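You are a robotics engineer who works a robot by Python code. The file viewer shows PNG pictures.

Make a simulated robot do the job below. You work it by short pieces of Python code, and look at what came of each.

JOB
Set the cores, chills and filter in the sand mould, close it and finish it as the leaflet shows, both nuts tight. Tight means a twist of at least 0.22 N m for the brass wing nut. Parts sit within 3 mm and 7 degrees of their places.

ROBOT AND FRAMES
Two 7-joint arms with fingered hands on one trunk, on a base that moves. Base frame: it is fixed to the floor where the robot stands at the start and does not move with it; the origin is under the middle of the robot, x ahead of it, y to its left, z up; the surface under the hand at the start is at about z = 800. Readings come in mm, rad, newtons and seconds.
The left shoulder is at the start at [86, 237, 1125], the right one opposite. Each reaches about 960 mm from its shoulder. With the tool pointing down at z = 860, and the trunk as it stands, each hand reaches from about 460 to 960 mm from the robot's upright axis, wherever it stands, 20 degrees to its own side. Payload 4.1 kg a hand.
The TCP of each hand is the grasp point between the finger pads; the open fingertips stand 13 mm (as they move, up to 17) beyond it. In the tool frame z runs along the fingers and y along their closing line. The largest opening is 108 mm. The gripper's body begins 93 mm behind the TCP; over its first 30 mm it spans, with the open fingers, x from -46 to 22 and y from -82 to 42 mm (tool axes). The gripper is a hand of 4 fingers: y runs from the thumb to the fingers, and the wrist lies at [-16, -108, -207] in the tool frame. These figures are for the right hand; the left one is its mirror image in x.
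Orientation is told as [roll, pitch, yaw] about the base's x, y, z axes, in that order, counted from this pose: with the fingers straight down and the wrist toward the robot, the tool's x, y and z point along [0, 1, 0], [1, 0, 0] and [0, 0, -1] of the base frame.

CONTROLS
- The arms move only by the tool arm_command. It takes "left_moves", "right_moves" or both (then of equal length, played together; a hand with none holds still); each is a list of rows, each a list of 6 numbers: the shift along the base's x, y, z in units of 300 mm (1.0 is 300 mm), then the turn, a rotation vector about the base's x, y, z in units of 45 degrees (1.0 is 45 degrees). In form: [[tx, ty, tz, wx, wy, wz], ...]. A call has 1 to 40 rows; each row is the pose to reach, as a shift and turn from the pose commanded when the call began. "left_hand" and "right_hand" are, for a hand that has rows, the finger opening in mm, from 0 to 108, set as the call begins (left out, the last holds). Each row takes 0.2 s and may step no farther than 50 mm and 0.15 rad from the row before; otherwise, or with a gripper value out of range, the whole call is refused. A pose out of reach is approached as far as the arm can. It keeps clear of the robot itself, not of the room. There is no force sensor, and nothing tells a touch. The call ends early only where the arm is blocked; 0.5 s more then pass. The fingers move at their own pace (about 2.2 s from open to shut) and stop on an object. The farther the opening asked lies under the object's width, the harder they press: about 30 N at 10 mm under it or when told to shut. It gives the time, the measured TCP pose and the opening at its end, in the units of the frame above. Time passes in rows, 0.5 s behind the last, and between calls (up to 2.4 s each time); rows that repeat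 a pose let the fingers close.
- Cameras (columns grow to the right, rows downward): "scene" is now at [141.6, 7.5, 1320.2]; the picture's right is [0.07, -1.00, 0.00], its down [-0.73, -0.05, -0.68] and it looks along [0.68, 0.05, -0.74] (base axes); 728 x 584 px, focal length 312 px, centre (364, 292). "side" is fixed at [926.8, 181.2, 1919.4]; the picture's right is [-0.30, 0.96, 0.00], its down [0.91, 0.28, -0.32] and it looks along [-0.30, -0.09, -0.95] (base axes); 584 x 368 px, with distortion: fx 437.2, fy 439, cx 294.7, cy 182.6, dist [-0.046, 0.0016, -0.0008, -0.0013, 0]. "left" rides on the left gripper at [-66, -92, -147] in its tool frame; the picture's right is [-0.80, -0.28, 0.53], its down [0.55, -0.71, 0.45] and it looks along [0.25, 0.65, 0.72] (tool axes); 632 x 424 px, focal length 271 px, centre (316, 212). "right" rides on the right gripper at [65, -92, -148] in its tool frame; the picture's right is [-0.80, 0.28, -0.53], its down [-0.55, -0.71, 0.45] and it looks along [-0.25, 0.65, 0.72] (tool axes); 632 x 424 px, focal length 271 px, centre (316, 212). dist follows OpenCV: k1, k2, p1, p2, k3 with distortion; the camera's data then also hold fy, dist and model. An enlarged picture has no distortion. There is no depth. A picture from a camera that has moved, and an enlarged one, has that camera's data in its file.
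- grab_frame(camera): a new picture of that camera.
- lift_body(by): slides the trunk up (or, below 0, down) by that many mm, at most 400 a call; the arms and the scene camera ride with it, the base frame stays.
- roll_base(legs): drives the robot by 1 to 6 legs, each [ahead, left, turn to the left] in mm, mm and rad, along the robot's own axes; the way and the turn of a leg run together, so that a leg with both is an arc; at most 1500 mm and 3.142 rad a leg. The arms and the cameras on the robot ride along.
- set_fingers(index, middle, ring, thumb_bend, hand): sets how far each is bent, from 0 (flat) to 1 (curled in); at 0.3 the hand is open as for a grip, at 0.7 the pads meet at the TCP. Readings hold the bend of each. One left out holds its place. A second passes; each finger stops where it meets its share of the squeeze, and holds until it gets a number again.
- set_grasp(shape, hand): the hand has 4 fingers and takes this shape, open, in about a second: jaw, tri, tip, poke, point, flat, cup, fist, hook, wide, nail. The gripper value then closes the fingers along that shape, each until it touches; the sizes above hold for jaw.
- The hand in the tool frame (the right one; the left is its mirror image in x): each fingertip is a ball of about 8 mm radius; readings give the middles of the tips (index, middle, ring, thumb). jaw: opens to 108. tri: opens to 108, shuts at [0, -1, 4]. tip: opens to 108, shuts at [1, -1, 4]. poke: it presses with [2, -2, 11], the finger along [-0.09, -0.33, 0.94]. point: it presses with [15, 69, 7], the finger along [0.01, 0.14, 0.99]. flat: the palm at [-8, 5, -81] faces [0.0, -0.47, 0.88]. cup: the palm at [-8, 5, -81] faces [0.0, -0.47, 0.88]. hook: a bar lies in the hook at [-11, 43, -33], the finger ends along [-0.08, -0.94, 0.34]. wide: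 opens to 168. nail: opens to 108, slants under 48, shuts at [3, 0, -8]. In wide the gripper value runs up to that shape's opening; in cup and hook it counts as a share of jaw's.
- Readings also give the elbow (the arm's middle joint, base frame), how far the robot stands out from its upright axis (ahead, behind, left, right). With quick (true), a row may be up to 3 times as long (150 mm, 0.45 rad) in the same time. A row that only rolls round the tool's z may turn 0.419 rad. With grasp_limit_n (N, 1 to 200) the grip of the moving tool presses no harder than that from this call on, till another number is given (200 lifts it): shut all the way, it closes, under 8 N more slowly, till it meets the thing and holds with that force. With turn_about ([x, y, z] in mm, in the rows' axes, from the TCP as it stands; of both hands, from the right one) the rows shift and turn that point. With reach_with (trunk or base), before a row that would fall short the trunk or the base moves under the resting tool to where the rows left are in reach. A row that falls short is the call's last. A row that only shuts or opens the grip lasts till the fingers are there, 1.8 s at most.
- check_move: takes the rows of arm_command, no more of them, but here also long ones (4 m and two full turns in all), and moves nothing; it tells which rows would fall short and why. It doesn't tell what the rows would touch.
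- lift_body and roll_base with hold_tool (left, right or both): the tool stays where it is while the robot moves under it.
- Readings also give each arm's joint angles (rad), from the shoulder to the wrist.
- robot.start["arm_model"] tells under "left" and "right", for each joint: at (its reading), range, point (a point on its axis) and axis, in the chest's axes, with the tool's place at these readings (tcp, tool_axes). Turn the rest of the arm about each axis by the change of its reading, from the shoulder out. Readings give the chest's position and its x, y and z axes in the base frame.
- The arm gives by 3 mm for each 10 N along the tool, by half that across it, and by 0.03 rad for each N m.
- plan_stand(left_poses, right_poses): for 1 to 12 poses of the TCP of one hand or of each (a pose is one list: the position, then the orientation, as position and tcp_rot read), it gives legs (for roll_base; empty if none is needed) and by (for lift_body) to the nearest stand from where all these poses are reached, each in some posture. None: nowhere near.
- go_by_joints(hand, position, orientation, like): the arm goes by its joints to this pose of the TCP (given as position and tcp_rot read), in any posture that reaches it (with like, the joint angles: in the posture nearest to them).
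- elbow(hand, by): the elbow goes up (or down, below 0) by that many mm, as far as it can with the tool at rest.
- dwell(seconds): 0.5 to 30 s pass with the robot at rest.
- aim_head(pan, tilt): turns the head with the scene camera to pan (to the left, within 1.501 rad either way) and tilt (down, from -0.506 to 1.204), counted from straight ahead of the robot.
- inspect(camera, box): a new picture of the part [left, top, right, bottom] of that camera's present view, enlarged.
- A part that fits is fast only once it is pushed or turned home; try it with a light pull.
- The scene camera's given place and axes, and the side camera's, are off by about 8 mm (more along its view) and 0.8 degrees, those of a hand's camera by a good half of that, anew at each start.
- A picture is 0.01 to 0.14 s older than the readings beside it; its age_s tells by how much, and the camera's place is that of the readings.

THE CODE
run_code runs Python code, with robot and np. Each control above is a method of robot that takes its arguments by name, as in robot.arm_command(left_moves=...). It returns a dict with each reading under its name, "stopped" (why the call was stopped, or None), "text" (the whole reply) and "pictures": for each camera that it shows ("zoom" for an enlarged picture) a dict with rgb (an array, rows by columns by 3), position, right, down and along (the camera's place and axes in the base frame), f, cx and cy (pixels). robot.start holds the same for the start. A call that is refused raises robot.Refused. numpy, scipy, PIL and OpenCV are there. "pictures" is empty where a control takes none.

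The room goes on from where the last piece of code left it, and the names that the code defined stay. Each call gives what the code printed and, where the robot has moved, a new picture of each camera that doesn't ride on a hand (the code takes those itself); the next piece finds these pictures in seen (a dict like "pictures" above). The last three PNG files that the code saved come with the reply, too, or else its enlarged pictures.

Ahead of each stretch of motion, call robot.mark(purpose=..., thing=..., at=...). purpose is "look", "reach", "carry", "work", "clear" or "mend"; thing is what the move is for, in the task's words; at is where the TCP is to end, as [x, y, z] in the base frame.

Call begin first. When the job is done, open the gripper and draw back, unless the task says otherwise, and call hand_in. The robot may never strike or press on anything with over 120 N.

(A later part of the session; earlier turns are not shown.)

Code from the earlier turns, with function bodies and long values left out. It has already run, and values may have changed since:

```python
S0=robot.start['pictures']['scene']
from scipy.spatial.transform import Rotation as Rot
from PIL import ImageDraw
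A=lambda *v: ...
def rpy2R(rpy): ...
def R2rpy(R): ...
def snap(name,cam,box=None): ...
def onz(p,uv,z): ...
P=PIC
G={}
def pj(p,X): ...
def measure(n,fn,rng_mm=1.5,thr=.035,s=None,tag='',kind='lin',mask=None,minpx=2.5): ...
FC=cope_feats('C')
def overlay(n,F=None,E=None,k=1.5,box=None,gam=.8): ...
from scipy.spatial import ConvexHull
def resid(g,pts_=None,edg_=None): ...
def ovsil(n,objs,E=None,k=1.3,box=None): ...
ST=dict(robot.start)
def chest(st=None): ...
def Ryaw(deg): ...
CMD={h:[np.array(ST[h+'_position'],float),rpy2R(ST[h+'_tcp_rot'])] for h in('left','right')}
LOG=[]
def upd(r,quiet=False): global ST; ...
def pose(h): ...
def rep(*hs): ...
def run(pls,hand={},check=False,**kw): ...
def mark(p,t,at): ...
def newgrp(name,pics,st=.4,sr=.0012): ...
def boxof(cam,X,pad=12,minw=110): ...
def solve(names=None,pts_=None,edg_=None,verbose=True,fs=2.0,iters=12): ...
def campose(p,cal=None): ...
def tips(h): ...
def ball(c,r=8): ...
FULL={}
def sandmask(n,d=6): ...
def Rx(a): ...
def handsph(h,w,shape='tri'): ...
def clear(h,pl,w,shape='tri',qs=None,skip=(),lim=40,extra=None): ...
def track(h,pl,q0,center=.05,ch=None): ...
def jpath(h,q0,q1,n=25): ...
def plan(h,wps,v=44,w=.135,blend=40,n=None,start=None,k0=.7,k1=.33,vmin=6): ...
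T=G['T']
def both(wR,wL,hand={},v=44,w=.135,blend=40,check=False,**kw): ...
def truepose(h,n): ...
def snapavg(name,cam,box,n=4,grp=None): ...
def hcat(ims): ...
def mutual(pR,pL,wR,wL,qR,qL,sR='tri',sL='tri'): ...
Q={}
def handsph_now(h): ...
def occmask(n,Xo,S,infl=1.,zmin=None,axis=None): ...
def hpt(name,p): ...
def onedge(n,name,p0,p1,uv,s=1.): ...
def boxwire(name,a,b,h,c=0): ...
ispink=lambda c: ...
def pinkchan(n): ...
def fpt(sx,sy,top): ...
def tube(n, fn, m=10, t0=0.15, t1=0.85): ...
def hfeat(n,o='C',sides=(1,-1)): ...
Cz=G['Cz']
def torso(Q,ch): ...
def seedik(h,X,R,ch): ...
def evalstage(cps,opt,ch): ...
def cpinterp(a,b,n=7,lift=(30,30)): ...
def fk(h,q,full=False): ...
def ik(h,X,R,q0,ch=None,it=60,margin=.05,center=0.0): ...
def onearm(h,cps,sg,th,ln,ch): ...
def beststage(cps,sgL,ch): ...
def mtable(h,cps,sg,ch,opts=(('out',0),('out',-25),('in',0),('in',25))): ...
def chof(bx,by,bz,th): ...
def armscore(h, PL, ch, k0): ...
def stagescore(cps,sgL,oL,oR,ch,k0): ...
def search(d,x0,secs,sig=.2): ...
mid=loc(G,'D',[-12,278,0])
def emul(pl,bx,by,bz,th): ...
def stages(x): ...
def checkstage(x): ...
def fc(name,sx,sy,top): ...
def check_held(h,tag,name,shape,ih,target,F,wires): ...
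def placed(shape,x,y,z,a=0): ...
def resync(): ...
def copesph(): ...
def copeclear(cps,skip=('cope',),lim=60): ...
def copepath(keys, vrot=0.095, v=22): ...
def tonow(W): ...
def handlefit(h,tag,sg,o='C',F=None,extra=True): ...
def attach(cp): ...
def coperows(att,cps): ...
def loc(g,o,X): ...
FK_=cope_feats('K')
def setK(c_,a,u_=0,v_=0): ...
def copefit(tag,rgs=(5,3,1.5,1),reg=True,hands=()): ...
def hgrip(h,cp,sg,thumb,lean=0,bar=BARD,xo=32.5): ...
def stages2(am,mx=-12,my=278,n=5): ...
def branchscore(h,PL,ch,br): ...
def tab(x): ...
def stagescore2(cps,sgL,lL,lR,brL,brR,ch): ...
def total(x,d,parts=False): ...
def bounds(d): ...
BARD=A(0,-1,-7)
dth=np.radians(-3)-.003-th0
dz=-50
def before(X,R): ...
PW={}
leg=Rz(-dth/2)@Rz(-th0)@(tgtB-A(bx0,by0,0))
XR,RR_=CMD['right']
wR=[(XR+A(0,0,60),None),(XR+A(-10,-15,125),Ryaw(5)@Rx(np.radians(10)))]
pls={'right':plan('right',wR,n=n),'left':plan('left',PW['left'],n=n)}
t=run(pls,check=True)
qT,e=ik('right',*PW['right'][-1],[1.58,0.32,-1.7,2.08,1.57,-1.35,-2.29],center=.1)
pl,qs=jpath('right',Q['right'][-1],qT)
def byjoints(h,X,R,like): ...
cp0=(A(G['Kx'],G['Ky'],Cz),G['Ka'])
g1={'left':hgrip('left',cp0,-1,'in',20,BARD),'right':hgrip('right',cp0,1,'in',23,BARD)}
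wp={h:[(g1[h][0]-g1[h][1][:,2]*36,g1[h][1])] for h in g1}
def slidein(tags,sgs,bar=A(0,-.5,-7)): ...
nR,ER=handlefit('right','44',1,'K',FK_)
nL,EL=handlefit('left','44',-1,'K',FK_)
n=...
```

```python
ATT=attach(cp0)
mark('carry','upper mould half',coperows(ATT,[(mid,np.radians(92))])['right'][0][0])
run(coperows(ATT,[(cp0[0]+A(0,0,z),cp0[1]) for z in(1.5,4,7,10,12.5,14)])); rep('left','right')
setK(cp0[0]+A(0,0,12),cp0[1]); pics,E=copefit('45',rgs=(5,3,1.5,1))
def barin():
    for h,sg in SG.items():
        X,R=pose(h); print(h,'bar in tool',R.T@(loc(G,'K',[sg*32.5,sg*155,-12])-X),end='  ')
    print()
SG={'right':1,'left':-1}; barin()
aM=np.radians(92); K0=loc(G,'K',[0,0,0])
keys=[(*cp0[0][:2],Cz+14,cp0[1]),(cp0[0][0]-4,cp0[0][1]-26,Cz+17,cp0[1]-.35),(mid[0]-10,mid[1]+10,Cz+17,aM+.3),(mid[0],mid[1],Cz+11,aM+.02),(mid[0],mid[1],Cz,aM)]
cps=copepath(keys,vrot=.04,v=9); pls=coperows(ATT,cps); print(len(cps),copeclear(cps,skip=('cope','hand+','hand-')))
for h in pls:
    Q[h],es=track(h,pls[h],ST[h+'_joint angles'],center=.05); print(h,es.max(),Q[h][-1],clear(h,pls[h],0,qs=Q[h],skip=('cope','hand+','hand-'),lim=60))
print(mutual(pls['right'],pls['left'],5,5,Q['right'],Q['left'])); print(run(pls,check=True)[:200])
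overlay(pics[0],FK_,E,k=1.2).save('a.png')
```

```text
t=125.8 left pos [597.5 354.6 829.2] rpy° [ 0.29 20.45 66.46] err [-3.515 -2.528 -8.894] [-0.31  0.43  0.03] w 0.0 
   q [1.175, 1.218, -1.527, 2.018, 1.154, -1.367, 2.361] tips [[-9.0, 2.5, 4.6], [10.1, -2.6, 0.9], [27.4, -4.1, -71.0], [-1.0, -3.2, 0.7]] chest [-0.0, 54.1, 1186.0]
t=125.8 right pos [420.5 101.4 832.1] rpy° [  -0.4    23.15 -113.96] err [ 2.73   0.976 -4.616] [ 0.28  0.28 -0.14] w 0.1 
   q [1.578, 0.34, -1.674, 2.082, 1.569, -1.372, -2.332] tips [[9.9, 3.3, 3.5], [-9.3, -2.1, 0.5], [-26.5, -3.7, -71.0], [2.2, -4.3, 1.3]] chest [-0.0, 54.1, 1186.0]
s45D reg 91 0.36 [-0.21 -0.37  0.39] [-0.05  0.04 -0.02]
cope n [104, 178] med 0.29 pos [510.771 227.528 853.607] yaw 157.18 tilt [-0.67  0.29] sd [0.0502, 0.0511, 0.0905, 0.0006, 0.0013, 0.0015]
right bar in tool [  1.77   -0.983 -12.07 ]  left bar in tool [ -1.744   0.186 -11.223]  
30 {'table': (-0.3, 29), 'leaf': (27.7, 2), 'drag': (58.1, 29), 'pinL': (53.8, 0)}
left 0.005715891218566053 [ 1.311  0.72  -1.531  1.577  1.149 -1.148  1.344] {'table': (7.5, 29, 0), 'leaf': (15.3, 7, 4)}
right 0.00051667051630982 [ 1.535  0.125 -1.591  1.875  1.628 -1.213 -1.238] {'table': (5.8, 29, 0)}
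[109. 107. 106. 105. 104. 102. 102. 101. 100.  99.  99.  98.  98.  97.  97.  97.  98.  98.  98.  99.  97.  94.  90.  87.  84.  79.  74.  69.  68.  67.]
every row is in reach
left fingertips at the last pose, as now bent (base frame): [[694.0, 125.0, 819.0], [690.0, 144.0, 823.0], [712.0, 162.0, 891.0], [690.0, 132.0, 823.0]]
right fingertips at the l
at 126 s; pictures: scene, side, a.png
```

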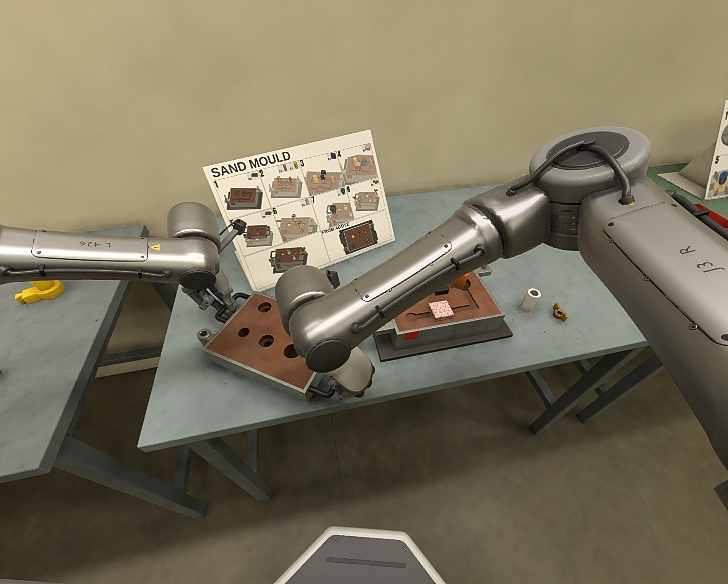

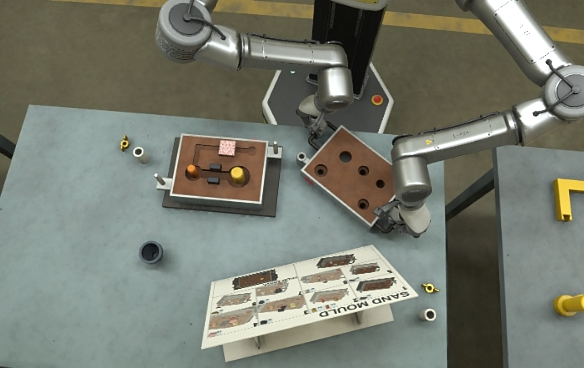

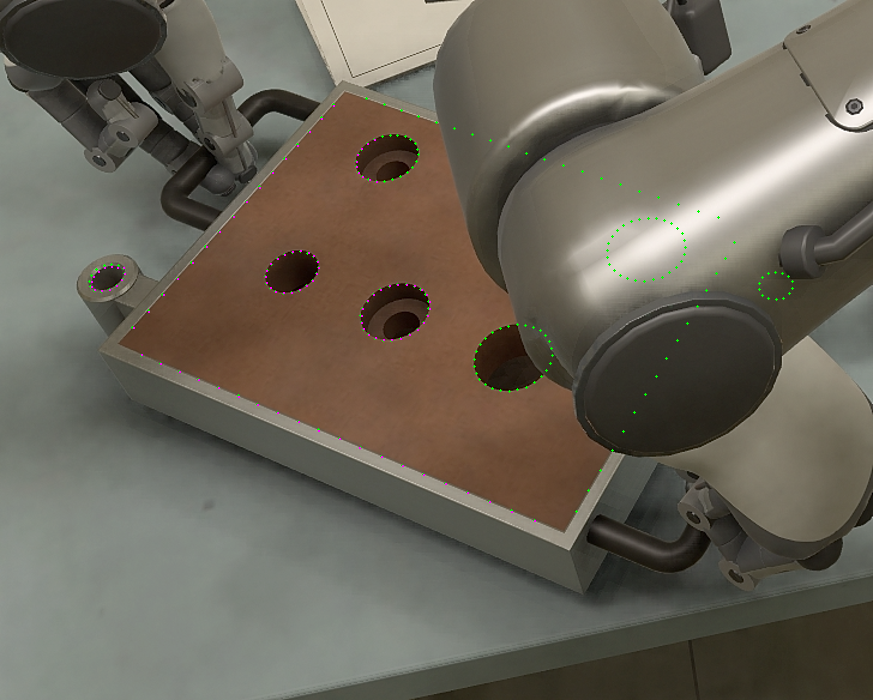

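```python
keys=[(*cp0[0][:2],Cz+14,cp0[1]),(cp0[0][0]-12,cp0[0][1]-34,Cz+17,cp0[1]-.3),(mid[0]-16,mid[1]+8,Cz+17,aM+.33),(mid[0]-2,mid[1],Cz+11,aM+.02),(mid[0]-2,mid[1],Cz,aM)]
cps=copepath(keys,vrot=.04,v=9); pls=coperows(ATT,cps); print(len(cps),copeclear(cps,skip=('cope','hand+','hand-')),[clear(h,pls[h],0,skip=('cope','hand+','hand-'),lim=60) for h in pls])
run(pls); rep('left','right')
setK(A(mid[0]-2,mid[1],Cz),aM); pics,E=copefit('46',rgs=(6,4,2,1.2)); barin()
overlay(pics[0],FK_,E,k=1.1).save('a.png'); overlay(pics[1],FK_,E,k=1.2).save('b.png')
```

```text
30 {'table': (-0.3, 29), 'leaf': (32.7, 1), 'drag': (58.5, 29), 'pinL': (49.6, 5)} [{'table': (7.5, 29, 0), 'leaf': (25.7, 13, 4)}, {'table': (5.8, 29, 0)}]
t=132.3 left pos [688.3 136.3 818.2] rpy° [-0.06 20.11  2.06] err [-3.254  1.205 -5.894] [-0.06  0.11  0.08] w 0.0 
   q [1.328, 0.731, -1.571, 1.609, 1.147, -1.126, 1.382] tips [[-8.9, 1.0, 3.9], [10.8, -3.3, 1.2], [27.4, -4.1, -71.0], [-1.0, -3.2, 0.7]] chest [-1.1, 54.5, 1183.7]
t=132.3 right pos [384.7 185.9 819. ] rpy° [   0.11   22.92 -178.36] err [ 3.888 -3.19  -3.716] [-0.11  0.08 -0.41] w 0.1 
   q [1.513, 0.131, -1.581, 1.883, 1.607, -1.234, -1.227] tips [[10.4, 3.0, 5.5], [-11.4, -2.2, 1.0], [-26.5, -3.7, -71.0], [2.2, -3.3, 0.9]] chest [-1.1, 54.5, 1183.7]
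s46D reg 120 0.31 [-0.1  -0.15  0.46] [-0.02  0.04 -0.04]
cope n [74, 70] med 0.32 pos [536.745 160.618 841.324] yaw 92.49 tilt [-0.29 -0.02] sd [0.0694, 0.0581, 0.1292, 0.0005, 0.0045, 0.0022]
right bar in tool [ -0.49   -0.078 -10.982]  left bar in tool [ -1.658   0.487 -12.215]
at 132 s; pictures: scene, side, a.png, b.png
```

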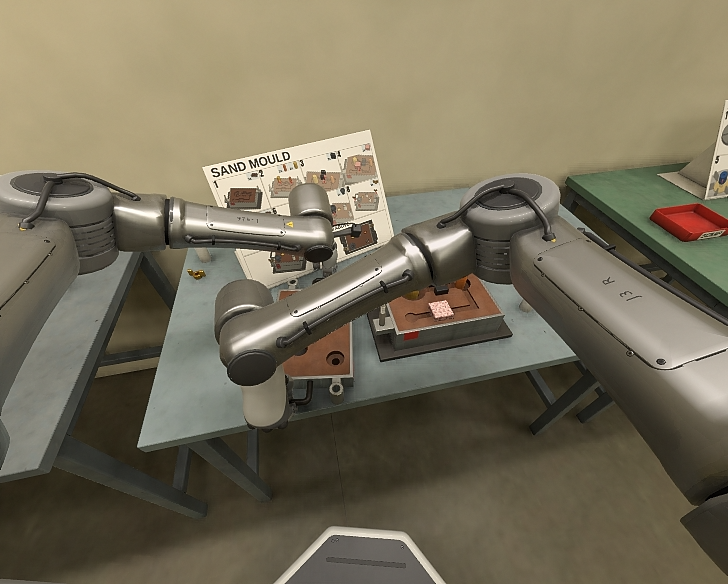

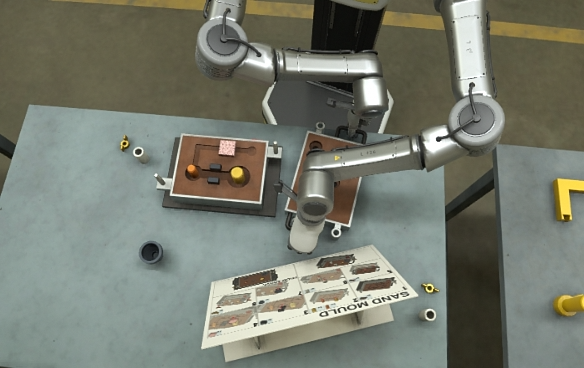

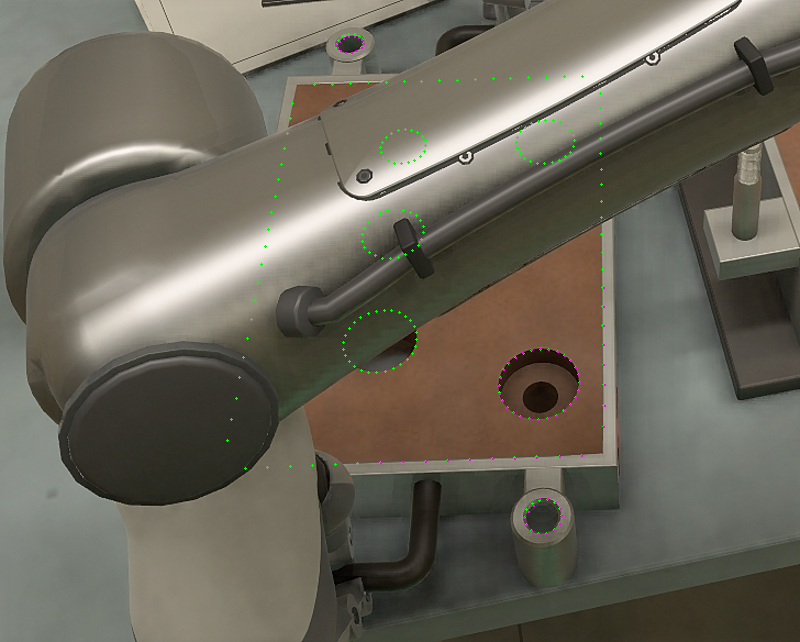

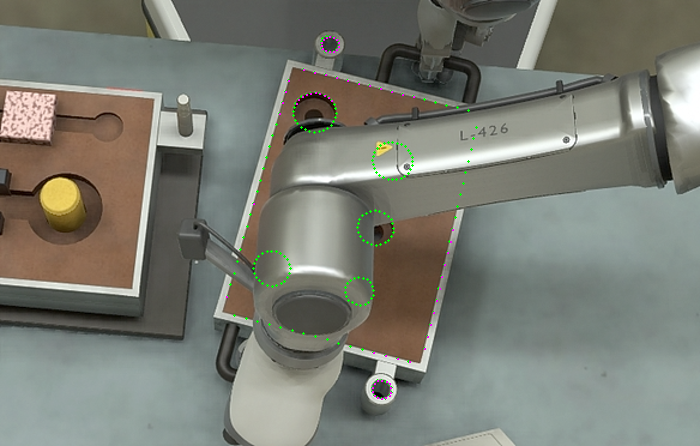

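```python
cpM=(A(G['Kx'],G['Ky'],Cz),G['Ka']); setK(*cpM)
g2={'left':hgrip('left',cpM,1,'in',23,BARD),'right':hgrip('right',cpM,-1,'in',25,BARD)}
def back(p,d): return p[0]-p[1][:,2]*d,p[1]
LN=lambda y,l:Ryaw(y)@Rx(np.radians(l))
XL,RL_=CMD['left']; XR,RR_=CMD['right']
wL=[back((XL,RL_),55),(A(640,230,960),LN(15,20)),(A(520,440,990),LN(40,20))]
wR=[back((XR,RR_),55),(A(420,60,990),LN(150,25)),(A(540,-10,1000),LN(80,25)),(back(g2['right'],130)[0]+A(-35,-20,0),LN(10,25)),back(g2['right'],36)]
pR=plan('right',wR,blend=[25,60,60,40]); pL=plan('left',wL,blend=[25,60],n=22)
for h,pl in(('right',pR),('left',pL)):
    Q[h],es=track(h,pl,ST[h+'_joint angles'],center=.1); print(h,len(pl),es.max(),Q[h][-1],clear(h,pl[3:],20,qs=Q[h][3:],lim=70))
print(mutual(pR,pL,20,20,Q['right'],Q['left'])); print(run({'right':pR,'left':pL},check=True)[:300])
def flipcheck(q0,Xe,Re):
    qe,e=ik('left',Xe,Re,[1.26,0.93,-1.59,2.1,-1.6,1.24,1.47],center=.1); pl,qs=jpath('left',q0,qe); S=handsph('left',20)
    print('end',Xe,qe,round(e,2),'path',np.array([p[0] for p in pl]).round(0)[::4].tolist()); print('  ',clear('left',pl,20,qs=qs,lim=100),'torso',round(min(torso(np.c_[S[:,:3]@R.T+X,S[:,3]],chest()) for X,R in pl)),'mut',mutual([pR[-1]],pl,20,20,Q['right'][-1:],qs).min()); return qe
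for Xe in(A(400,330,960),A(430,400,970),back(g2['left'],130)[0]): qe=flipcheck(Q['left'][-1],Xe,g2['left'][1])
```

```text
right 32 0.002798275018673617 [ 1.533  0.098 -1.536  0.895  1.468 -1.2    1.035] {'table': (34.3, 28, 0), 'leaf': (31.0, 28, 4), 'pinL': (41.3, 12, 0), 'cope': (31.3, 28, 18), 'hand+': (50.8, 0, 7), 'hand-': (16.1, 28, 7)}
left 22 0.010466656527655832 [ 1.353  1.691 -1.456  2.295  1.359 -1.317  1.71 ] {'table': (61.1, 0, 0), 'leaf': (45.3, 0, 11), 'cope': (45.3, 0, 18), 'hand-': (33.6, 0, 7)}
[ 71.  80.  81.  94.  91.  79.  79.  84.  98. 119. 137. 157. 177. 195. 213. 229. 243. 254. 261. 246. 229. 213. 198. 188. 183. 182. 176. 175. 176. 177. 178.
 178.]
every row is in reach
left fingertips at the last pose, as now bent (base frame): [[525.0, 432.0, 985.0], [511.0, 445.0, 989.0], [518.0, 473.0, 1057.0], [518.0, 436.0, 989.0]]
right fingertips at the last pose, as now bent (base frame): [[707.0, 144.0, 849.0], [705.0, 123.0, 855.0], [735.0, 108.0, 9
end [400. 330. 960.] [ 1.411  1.49  -1.53   2.208 -1.302  1.384  1.039] 0.0 path [[520.0, 440.0, 990.0], [621.0, 366.0, 1054.0], [633.0, 264.0, 1126.0], [564.0, 177.0, 1148.0], [466.0, 153.0, 1100.0], [401.0, 212.0, 1016.0], [400.0, 330.0, 960.0]]
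   {} torso 193 mut 37.0
end [430. 400. 970.] [ 1.392  1.628 -1.541  2.071 -1.274  1.438  0.765] 0.0 path [[520.0, 440.0, 990.0], [625.0, 387.0, 1057.0], [649.0, 307.0, 1131.0], [600.0, 234.0, 1153.0], [519.0, 213.0, 1105.0], [454.0, 273.0, 1023.0], [430.0, 400.0, 970.0]]
   {} torso 253 mut 50.0
end [331.545 184.224 942.566] [ 1.462  1.006 -1.488  2.345 -1.393  1.306  1.675] 0.02 path [[520.0, 440.0, 990.0], [619.0, 313.0, 1050.0], [602.0, 160.0, 1122.0], [484.0, 53.0, 1146.0], [348.0, 38.0, 1098.0], [287.0, 102.0, 1009.0], [332.0, 184.0, 943.0]]
   {} torso 100 mut -6.0
at 132 s; pictures: scene, side
```

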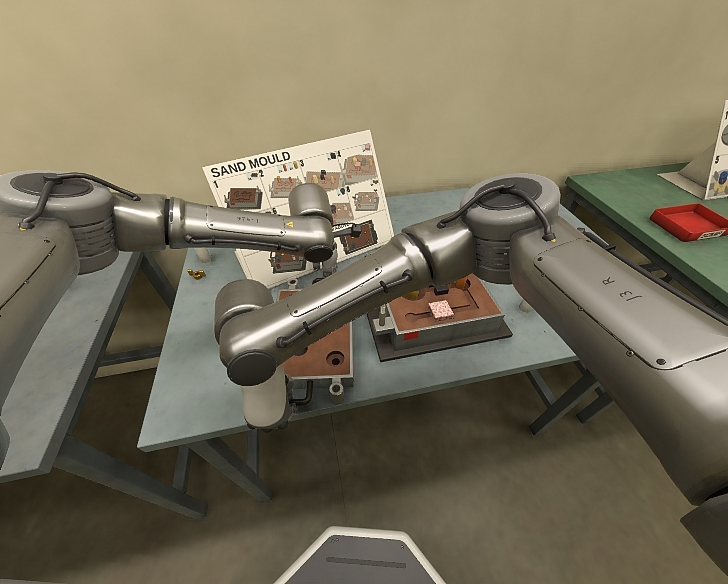

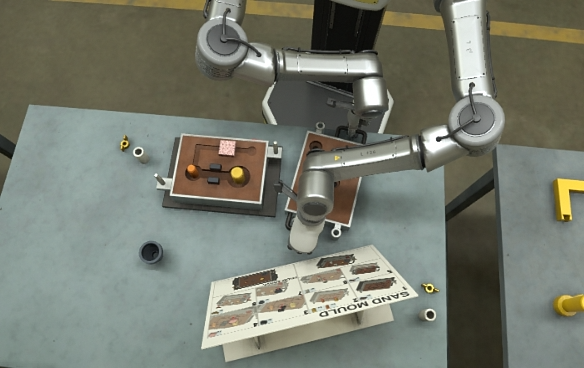

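```python
mark('clear','upper mould half',back((XR,RR_),55)[0])
run({h:[tuple(CMD[h])]*3 for h in CMD},{'left':21,'right':21}); rep('left','right')
wR1=[back((XR,RR_),55),(A(420,60,990),LN(150,25)),(A(530,-20,1000),LN(90,25))]
n=max(len(plan('right',wR1,blend=[25,60])),len(plan('left',wL,blend=[25,60]))); pR=plan('right',wR1,blend=[25,60],n=n); pL=plan('left',wL,blend=[25,60],n=n)
for h,pl in(('right',pR),('left',pL)): Q[h],es=track(h,pl,ST[h+'_joint angles'],center=.1)
mu=mutual(pR,pL,20,20,Q['right'],Q['left']); print(mu); t=run({'right':pR,'left':pL},check=True); print(t[:60])
if t.startswith('every') and mu.min()>45 and min(ST['left_gripper_width'],ST['right_gripper_width'])>15:
    mark('reach','upper mould half',g2['right'][0])
    run({'right':pR,'left':pL}); rep('left','right')
    Q['right']=np.array([ST['right_joint angles']]); qe=flipcheck(A(*ST['left_joint angles']),A(425,385,965),g2['left'][1])
    setK(*cpM); pics,E=copefit('47',rgs=(4,2,1.2))
```

```text
t=134.3 left pos [691.9 136.  823.3] rpy° [-0.23 19.77  1.95] err [ 0.346  0.905 -0.794] [-0.21 -0.24  0.03] w 23.0 
   q [1.333, 0.73, -1.567, 1.602, 1.15, -1.124, 1.374] tips [[-9.1, 17.8, 3.7], [8.4, 17.8, 3.9], [26.4, -6.9, -59.7], [1.0, -18.6, 2.9]] chest [-3.0, 53.7, 1184.8]
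t=134.3 right pos [381.4 188.1 823.3] rpy° [   0.     22.86 -178.19] err [ 0.588 -0.99   0.584] [-0.    0.14 -0.19] w 20.5 
   q [1.517, 0.133, -1.574, 1.888, 1.614, -1.236, -1.229] tips [[9.0, 18.2, 4.0], [-10.6, 18.0, 3.9], [-26.8, -7.1, -60.4], [-1.1, -19.1, 3.8]] chest [-3.0, 53.7, 1184.8]
[ 71.  81.  87.  88.  69.  66.  87. 116. 151. 176. 204. 225. 244. 261. 275. 287. 290.]
every row is in reach
left fingertips at the last pose, as n
t=138.2 left pos [520.1 439.5 989.9] rpy° [-0.11 19.88 39.82] err [ 0.1 -0.5 -0.1] [-0.01 -0.16 -0.14] w 23.0 
   q [1.365, 1.693, -1.468, 2.304, 1.353, -1.314, 1.719] tips [[-9.1, 17.8, 3.7], [8.4, 17.8, 3.9], [26.4, -6.9, -59.7], [1.0, -18.6, 2.9]] chest [-3.9, 53.7, 1183.6]
t=138.2 right pos [ 531.7  -21.9 1000. ] rpy° [-0.06 25.21 89.84] err [ 1.7 -1.9  0. ] [-0.21 -0.05 -0.14] w 20.5 
   q [1.651, 0.808, -1.424, 2.009, 1.751, -1.203, -0.119] tips [[9.0, 18.2, 4.0], [-10.6, 18.0, 3.9], [-26.8, -7.1, -60.4], [-1.1, -19.1, 3.8]] chest [-3.9, 53.7, 1183.6]
end [425. 385. 965.] [ 1.389  1.595 -1.541  2.09  -1.282  1.423  0.814] 0.0 path [[517.0, 437.0, 992.0], [620.0, 379.0, 1058.0], [642.0, 296.0, 1130.0], [590.0, 221.0, 1150.0], [507.0, 200.0, 1101.0], [444.0, 260.0, 1019.0], [425.0, 385.0, 965.0]]
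   {} torso 243 mut 121.0
s47D reg 179 0.27 [-0.39  0.13 -0.11] [-0.    0.03 -0.02]
cope n [222, 224] med 0.19 pos [536.782 160.753 841.582] yaw 92.4 tilt [-0.05  0.01] sd [0.0402, 0.0309, 0.0632, 0.0004, 0.0012, 0.0006]
at 138 s; pictures: scene, side, 498_zoom.png, 500_zoom.png, 501_zoom.png
```

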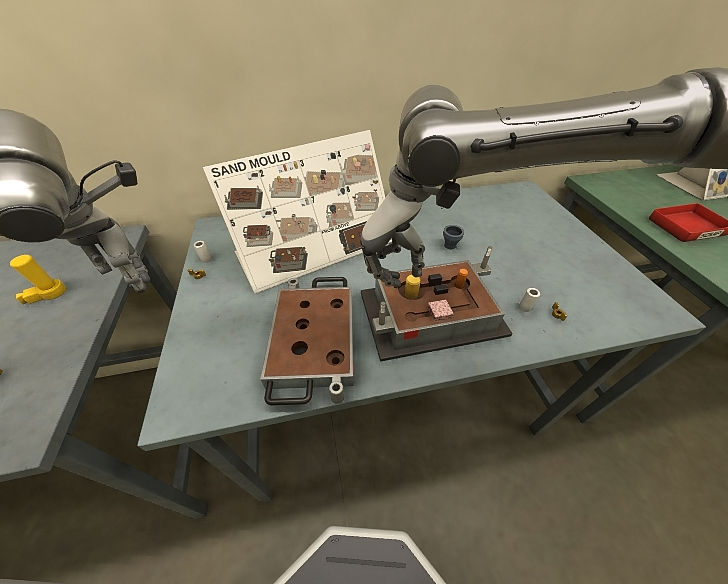

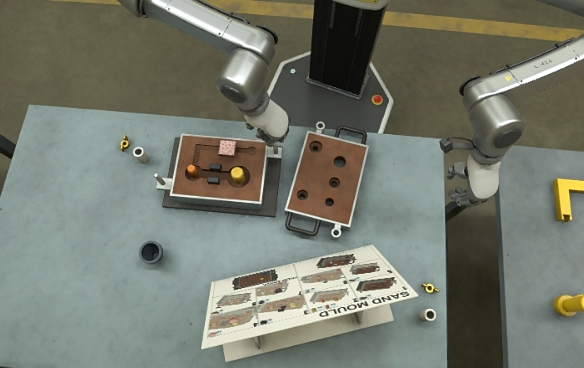

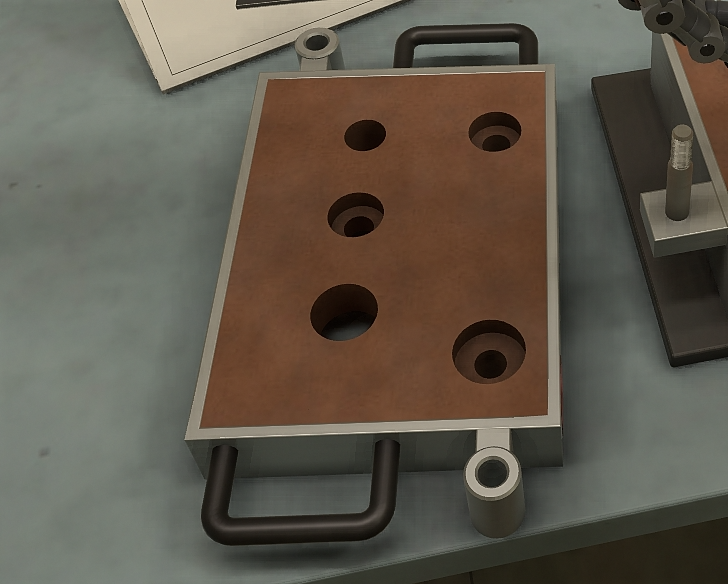

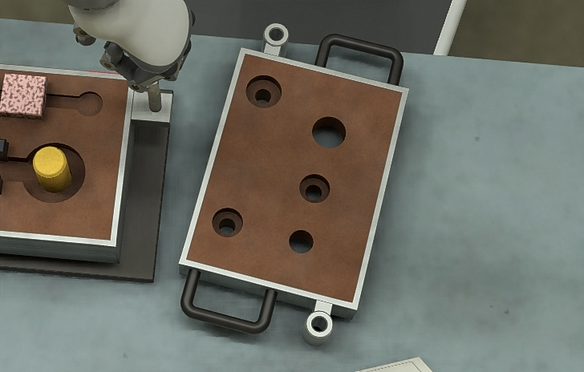

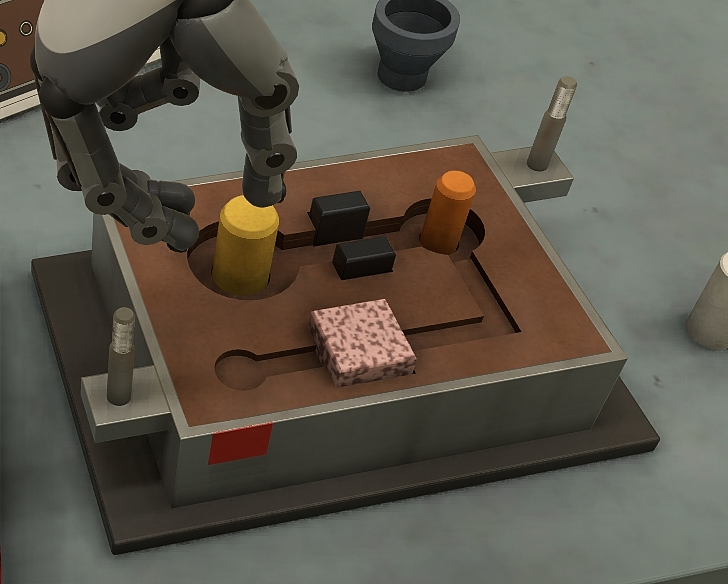

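```python
cpM=(A(G['Kx'],G['Ky'],Cz),G['Ka']); setK(*cpM)
g2={'left':hgrip('left',cpM,1,'in',23,BARD),'right':hgrip('right',cpM,-1,'in',25,BARD)}
byjoints('left',A(425,385,965),g2['left'][1],qe); rep('left')
wR2=[(back(g2['right'],125)[0]+A(-35,-20,0),LN(10,25)),back(g2['right'],36)]; wL2=[(back(g2['left'],105)[0]+A(15,10,0),None),back(g2['left'],36)]
n=max(len(plan('right',wR2)),len(plan('left',wL2))); pR=plan('right',wR2,n=n,blend=35); pL=plan('left',wL2,n=n,blend=35)
for h,pl in(('right',pR),('left',pL)):
    Q[h],es=track(h,pl,ST[h+'_joint angles'],center=.1); print(h,len(pl),es.max(),Q[h][-1],clear(h,pl,20,qs=Q[h],lim=60))
mu=mutual(pR,pL,20,20,Q['right'],Q['left']); print(mu); t=run({'right':pR,'left':pL},check=True); print(t[:200])
if t.startswith('every') and mu.min()>35:
    run({'right':pR,'left':pL}); rep('left','right')
    nR,ER=handlefit('right','48',-1,'K',FK_); nL,EL=handlefit('left','48',1,'K',FK_)
    hcat([overlay(nR,hfeat(nR,'K',(-1,)),ER,k=1),overlay(nL,hfeat(nL,'K',(1,)),EL,k=1)]).save('a.png')
```

```text
t=142.1 left pos [425.8 384.6 964.4] rpy° [   0.11   23.09 -177.5 ] err [ 0.8 -0.4 -0.6] [-0.1  -0.09  0.06] w 23.0 
   q [1.321, 1.599, -1.456, 2.105, -1.295, 1.44, 0.829] tips [[-9.1, 17.8, 3.7], [8.4, 17.8, 3.9], [26.4, -6.9, -59.7], [1.0, -18.6, 2.9]] chest [-3.5, 54.4, 1186.0]
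right 18 0.002848000581245074 [ 1.524  0.085 -1.528  0.867  1.462 -1.202  1.02 ] {'table': (34.3, 17, 0), 'leaf': (31.1, 17, 4), 'pinL': (41.0, 1, 0), 'cope': (31.3, 17, 18), 'hand-': (16.1, 17, 0)}
left 18 0.009168038555183687 [ 1.31   0.954 -1.575  2.169 -1.56   1.253  1.534] {'table': (35.3, 17, 0), 'cope': (30.3, 17, 18), 'hand+': (16.0, 17, 0)}
[286. 271. 248. 221. 193. 168. 136. 110.  99.  94.  95.  97.  96.  91.  87.  85.  83.  82.]
every row is in reach
left fingertips at the last pose, as now bent (base frame): [[353.0, 195.0, 845.0], [354.0, 177.0, 845.0], [352.0, 159.0, 914.0], [387.0, 186.0, 861.0]]
right fingertips at the l
t=146.7 left pos [367.3 186.7 857.7] rpy° [   0.06   23.09 -177.5 ] err [-1.017  0.471  1.661] [-0.05 -0.09  0.08] w 23.0 
   q [1.306, 0.955, -1.559, 2.189, -1.569, 1.265, 1.559] tips [[-9.1, 17.8, 3.7], [8.4, 17.8, 3.9], [26.4, -6.9, -59.7], [1.0, -18.6, 2.9]] chest [-4.0, 54.3, 1184.7]
t=146.7 right pos [706.8 134.  854.4] rpy° [-0.17 25.15  2.41] err [ 0.644 -1.316 -1.195] [-0.16  0.15  0.08] w 20.5 
   q [1.58, 0.106, -1.637, 0.915, 1.566, -1.147, 1.049] tips [[9.0, 18.2, 4.0], [-10.6, 18.0, 3.9], [-26.8, -7.1, -60.4], [-1.1, -19.1, 3.8]] chest [-4.0, 54.3, 1184.7]
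right 90 true-read [-0.018 -0.454  0.372] true-cmd [ 0.626 -1.77  -0.823] bar in tool [ 1.887 -1.8   28.484]
left 15 true-read [-0.034  1.21  -0.128] true-cmd [-1.051  1.681  1.533] bar in tool [ 1.733 -1.253 30.795]
at 147 s; pictures: scene, side, a.png
```

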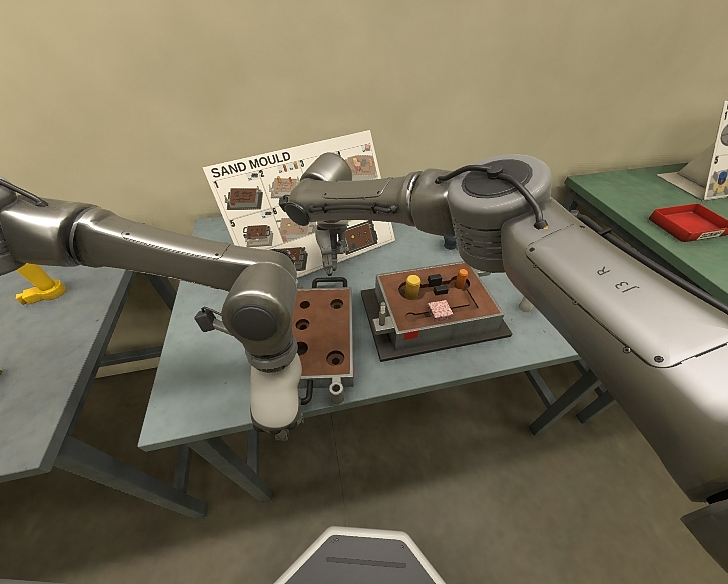

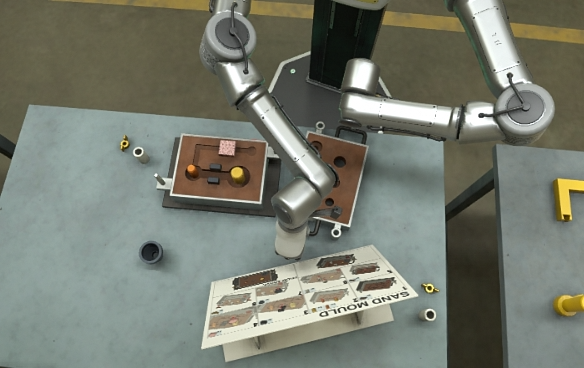

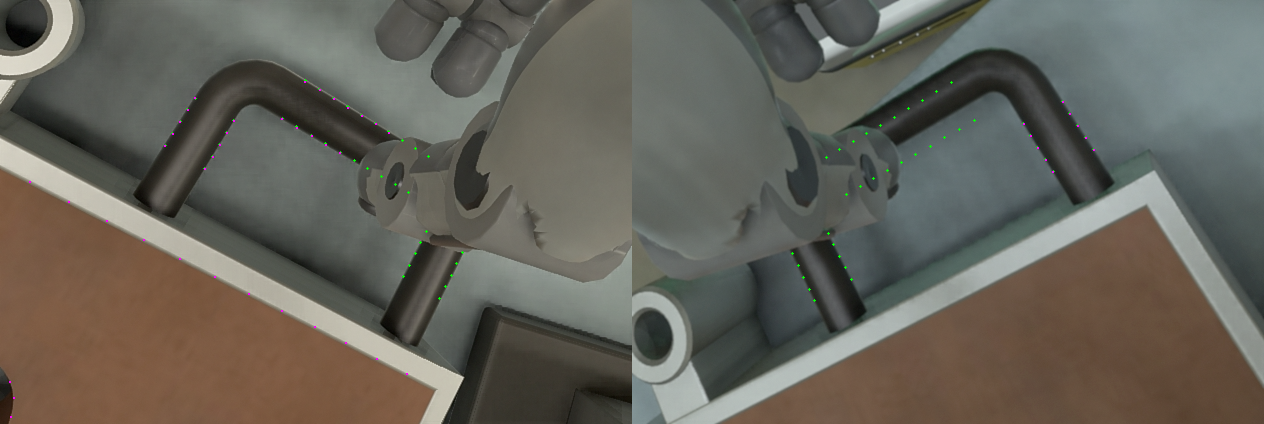

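```python
def handlefit(h,tag,sg,o='C',F=None,rgs=(9,6,3,1.5,1)):
    n=h[0]+tag; FULL[h]=snap(n+'f',h); W=loc(G,o,[[sg*x,sg*y,z] for x in(-10,75) for y in(110,160) for z in(-18,0)]); snap(n,h,boxof(h,W,15,100)); newgrp('g'+n,[n,n+'f'],3.,.004); S=handsph_now(h); Xo=W.mean(0)
    for rg in rgs:
        E=[e for t,f in hfeat(n,o,(sg,)).items() for e in [measure(n,f,rng_mm=min(rg,4),tag=t,mask=occmask(n,Xo+A(0,0,-30),S))] if e] if rg<5 else []
        E+=[e for m in(n,n+'f') for t,f in (F or FC).items() if t[:3]!='lug' and (rg<5 or t[1]!='i') for e in [measure(m,f,rng_mm=rg,tag=t,mask=(lambda u,m1=sandmask(m),m2=occmask(m,Xo+A(0,0,-30),S):m1(u) and m2(u)))] if e]
        solve([f'g{n}:{i}' for i in range(6)],[],E,verbose=False)
    X,R=truepose(h,n); r=resid(G,[],E); print(h,len(r),np.median(abs(r)).round(2),'true-read',X-pose(h)[0],np.degrees(Rot.from_matrix(R@pose(h)[1].T).as_rotvec()).round(2),'true-cmd',X-CMD[h][0],'bar in tool',R.T@(loc(G,o,[sg*32.5,sg*155,-12])-X)); return n,E
nL,EL=handlefit('left','49',1,'K',FK_)
FULL['scene']=snap('s49f','scene'); FULL['side']=snap('d49f','side'); tp=tips('left')
snap('s49','scene',boxof('scene',tp[[0,1,3]],20,122)); 
hcat([overlay(nL,hfeat(nL,'K',(1,)),EL,k=1),overlay('l49f',FK_,EL,k=1)]).save('a.png'); ovsil('s49',[ball(tp[i]) for i in(0,1,3)],k=1).save('b.png')
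print(P['l49f']['position'],P['l48f']['position'],P['l48f']['age_s'],pose('left')[0]+pose('left')[1]@A(-66,-92,-147))
```

```text
left 15 0.06 true-read [-0.003  1.186 -0.176] [0.01 0.01 0.06] true-cmd [-1.019  1.657  1.485] bar in tool [ 1.71  -1.244 30.739]
[ 390.1  252.  1029.4] [ 390.1  252.  1029.4] 0.106 [ 391.397  253.961 1028.943]
at 147 s; pictures: a.png, b.png
```

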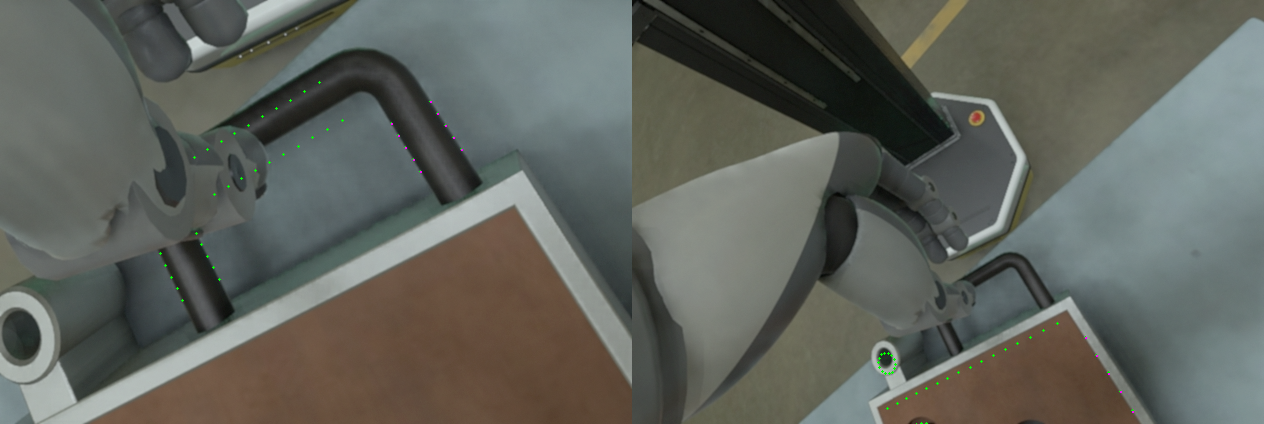

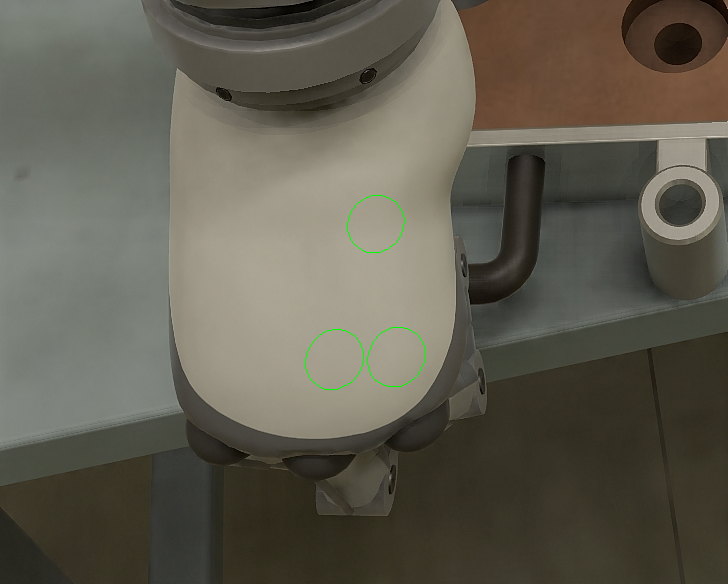

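```python
for i in range(6): G[f'gl49:{i}']=0
tc1=onz(dict(S0,cam='scene'),(106,423),T)
kp=[loc(G,'K',p) for p in([80,110,0],[-80,110,0],[-55,138,2],[86,116,0])]+[tc1]
im=overlay('l49f',[np.array(kp)],k=2); d=ImageDraw.Draw(im)
for i in(0,1,3):
    q=pj(P['l49f'],ball(tp[i])); hh=q[ConvexHull(q).vertices]*2; d.line([tuple(v) for v in np.vstack([hh,hh[:1]])],fill=(0,255,0))
im.save('a.png'); print(pj(P['l49f'],np.array(kp))*2)
snap('d49','side',boxof('side',tp[[0,1,3]],25,100)); ovsil('d49',[ball(tp[i]) for i in(0,1,3)],k=1.3).save('b.png')
x,r_=fk('left',ST['left_joint angles']); c_,C_=chest(); print('fk-read',c_+C_@x-pose('left')[0],np.degrees(Rot.from_matrix(C_@r_@pose('left')[1].T).as_rotvec()))
for l in LOG[-14:]:
    x,r_=fk('left',l['left_joint angles']); c_,C_=chest(l); print(l['clock'],(c_+C_@x-l['left_position']).round(1),np.degrees(Rot.from_matrix(C_@r_@rpy2R(l['left_tcp_rot']).T).as_rotvec()).round(2))
print(campose(P['l49f'],np.zeros(6))[1].T@pose('left')[1]); print(campose(P['l42f'],np.zeros(6))[1].T@rpy2R([l for l in LOG if l['clock']==120.4][0]['left_tcp_rot']))
```

```text
[[ 882.875  632.154]
 [ 495.717  825.168]
 [ 512.144  725.48 ]
 [ 888.7    604.488]
 [1212.299   60.111]]
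fk-read [-3.531 -0.798  0.833] [ 0.063 -0.305  0.065]
97.3 [-1.4 -0.2  1.2] [ 0.25 -0.24 -0.25]
110.8 [-2.5 -0.6  2.3] [ 0.05 -0.33  0.09]
115.3 [-2.7  0.1  3. ] [ 0.1  -0.28  0.14]
117.1 [-1.4 -0.6  1.9] [ 0.18 -0.22  0.02]
118.3 [-4.1 -0.7  2.6] [ 0.16 -0.13  0.18]
120.4 [-3.  -1.3  3.6] [-0.03 -0.16  0.03]
121.8 [-3.  -2.1  4.2] [-0.03 -0.33  0.05]
124.1 [-3.9  0.2  3. ] [ 0.14 -0.17 -0.02]
125.8 [-2.9 -2.6  4. ] [ 0.05 -0.16 -0.13]
132.3 [-3.4 -1.1  1. ] [ 0.05 -0.2   0.01]
134.3 [-4.4 -2.5  2.2] [ 0.05 -0.28 -0.09]
138.2 [-3.4 -2.4  2.1] [ 0.04 -0.3   0.04]
142.1 [-3.8 -0.   3.4] [ 0.05 -0.29 -0.06]
146.7 [-3.5 -0.8  0.8] [ 0.06 -0.31  0.07]
[[-0.799 -0.283  0.531]
 [ 0.548 -0.706  0.448]
 [ 0.248  0.649  0.719]]
[[-0.797 -0.284  0.533]
 [ 0.55  -0.705  0.447]
 [ 0.249  0.649  0.719]]
at 147 s; pictures: a.png, b.png
```

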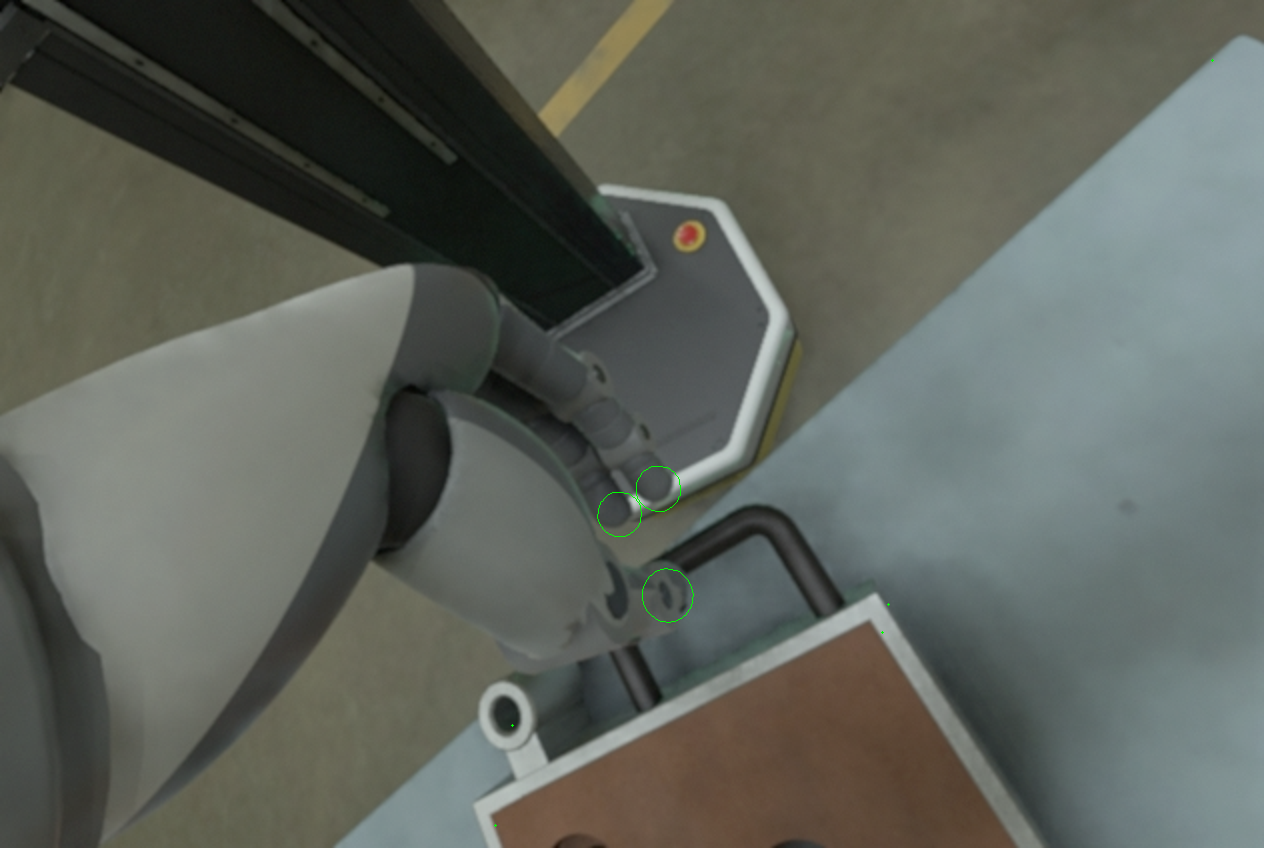

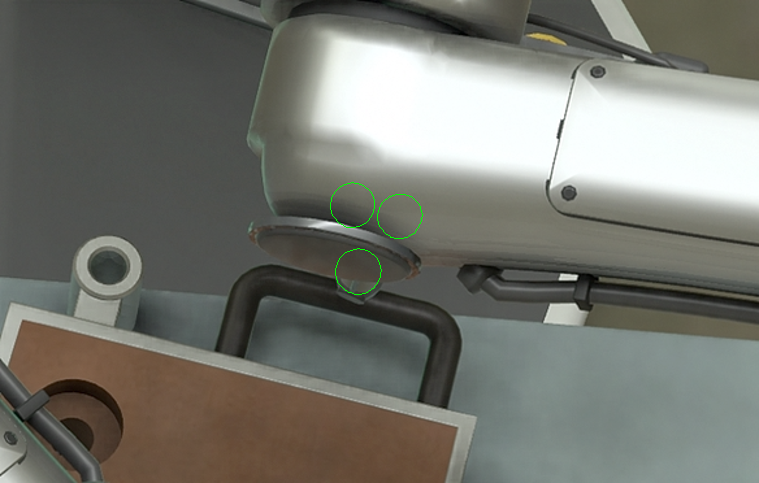

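```python
import inspect as _i
snapavg('l50f','left',None,3); snapavg('r50f','right',None,3)
Fa=dict(FK_); 
overlay('l50f',list(Fa.values())+list(hfeat('l50f','K',(1,)).values())+[tips('left')],k=2).save('a.png')
overlay('r50f',list(Fa.values())+list(hfeat('r50f','K',(-1,)).values())+[tips('right')],k=2).save('b.png')
rep('left','right')
```

```text
t=146.7 left pos [367.3 186.7 857.7] rpy° [   0.06   23.09 -177.5 ] err [-1.017  0.471  1.661] [-0.05 -0.09  0.08] w 23.0 
   q [1.306, 0.955, -1.559, 2.189, -1.569, 1.265, 1.559] tips [[-9.1, 17.8, 3.7], [8.4, 17.8, 3.9], [26.4, -6.9, -59.7], [1.0, -18.6, 2.9]] chest [-4.0, 54.3, 1184.7]
t=146.7 right pos [706.8 134.  854.4] rpy° [-0.17 25.15  2.41] err [ 0.644 -1.316 -1.195] [-0.16  0.15  0.08] w 20.5 
   q [1.58, 0.106, -1.637, 0.915, 1.566, -1.147, 1.049] tips [[9.0, 18.2, 4.0], [-10.6, 18.0, 3.9], [-26.8, -7.1, -60.4], [-1.1, -19.1, 3.8]] chest [-4.0, 54.3, 1184.7]
at 147 s; pictures: a.png, b.png
```

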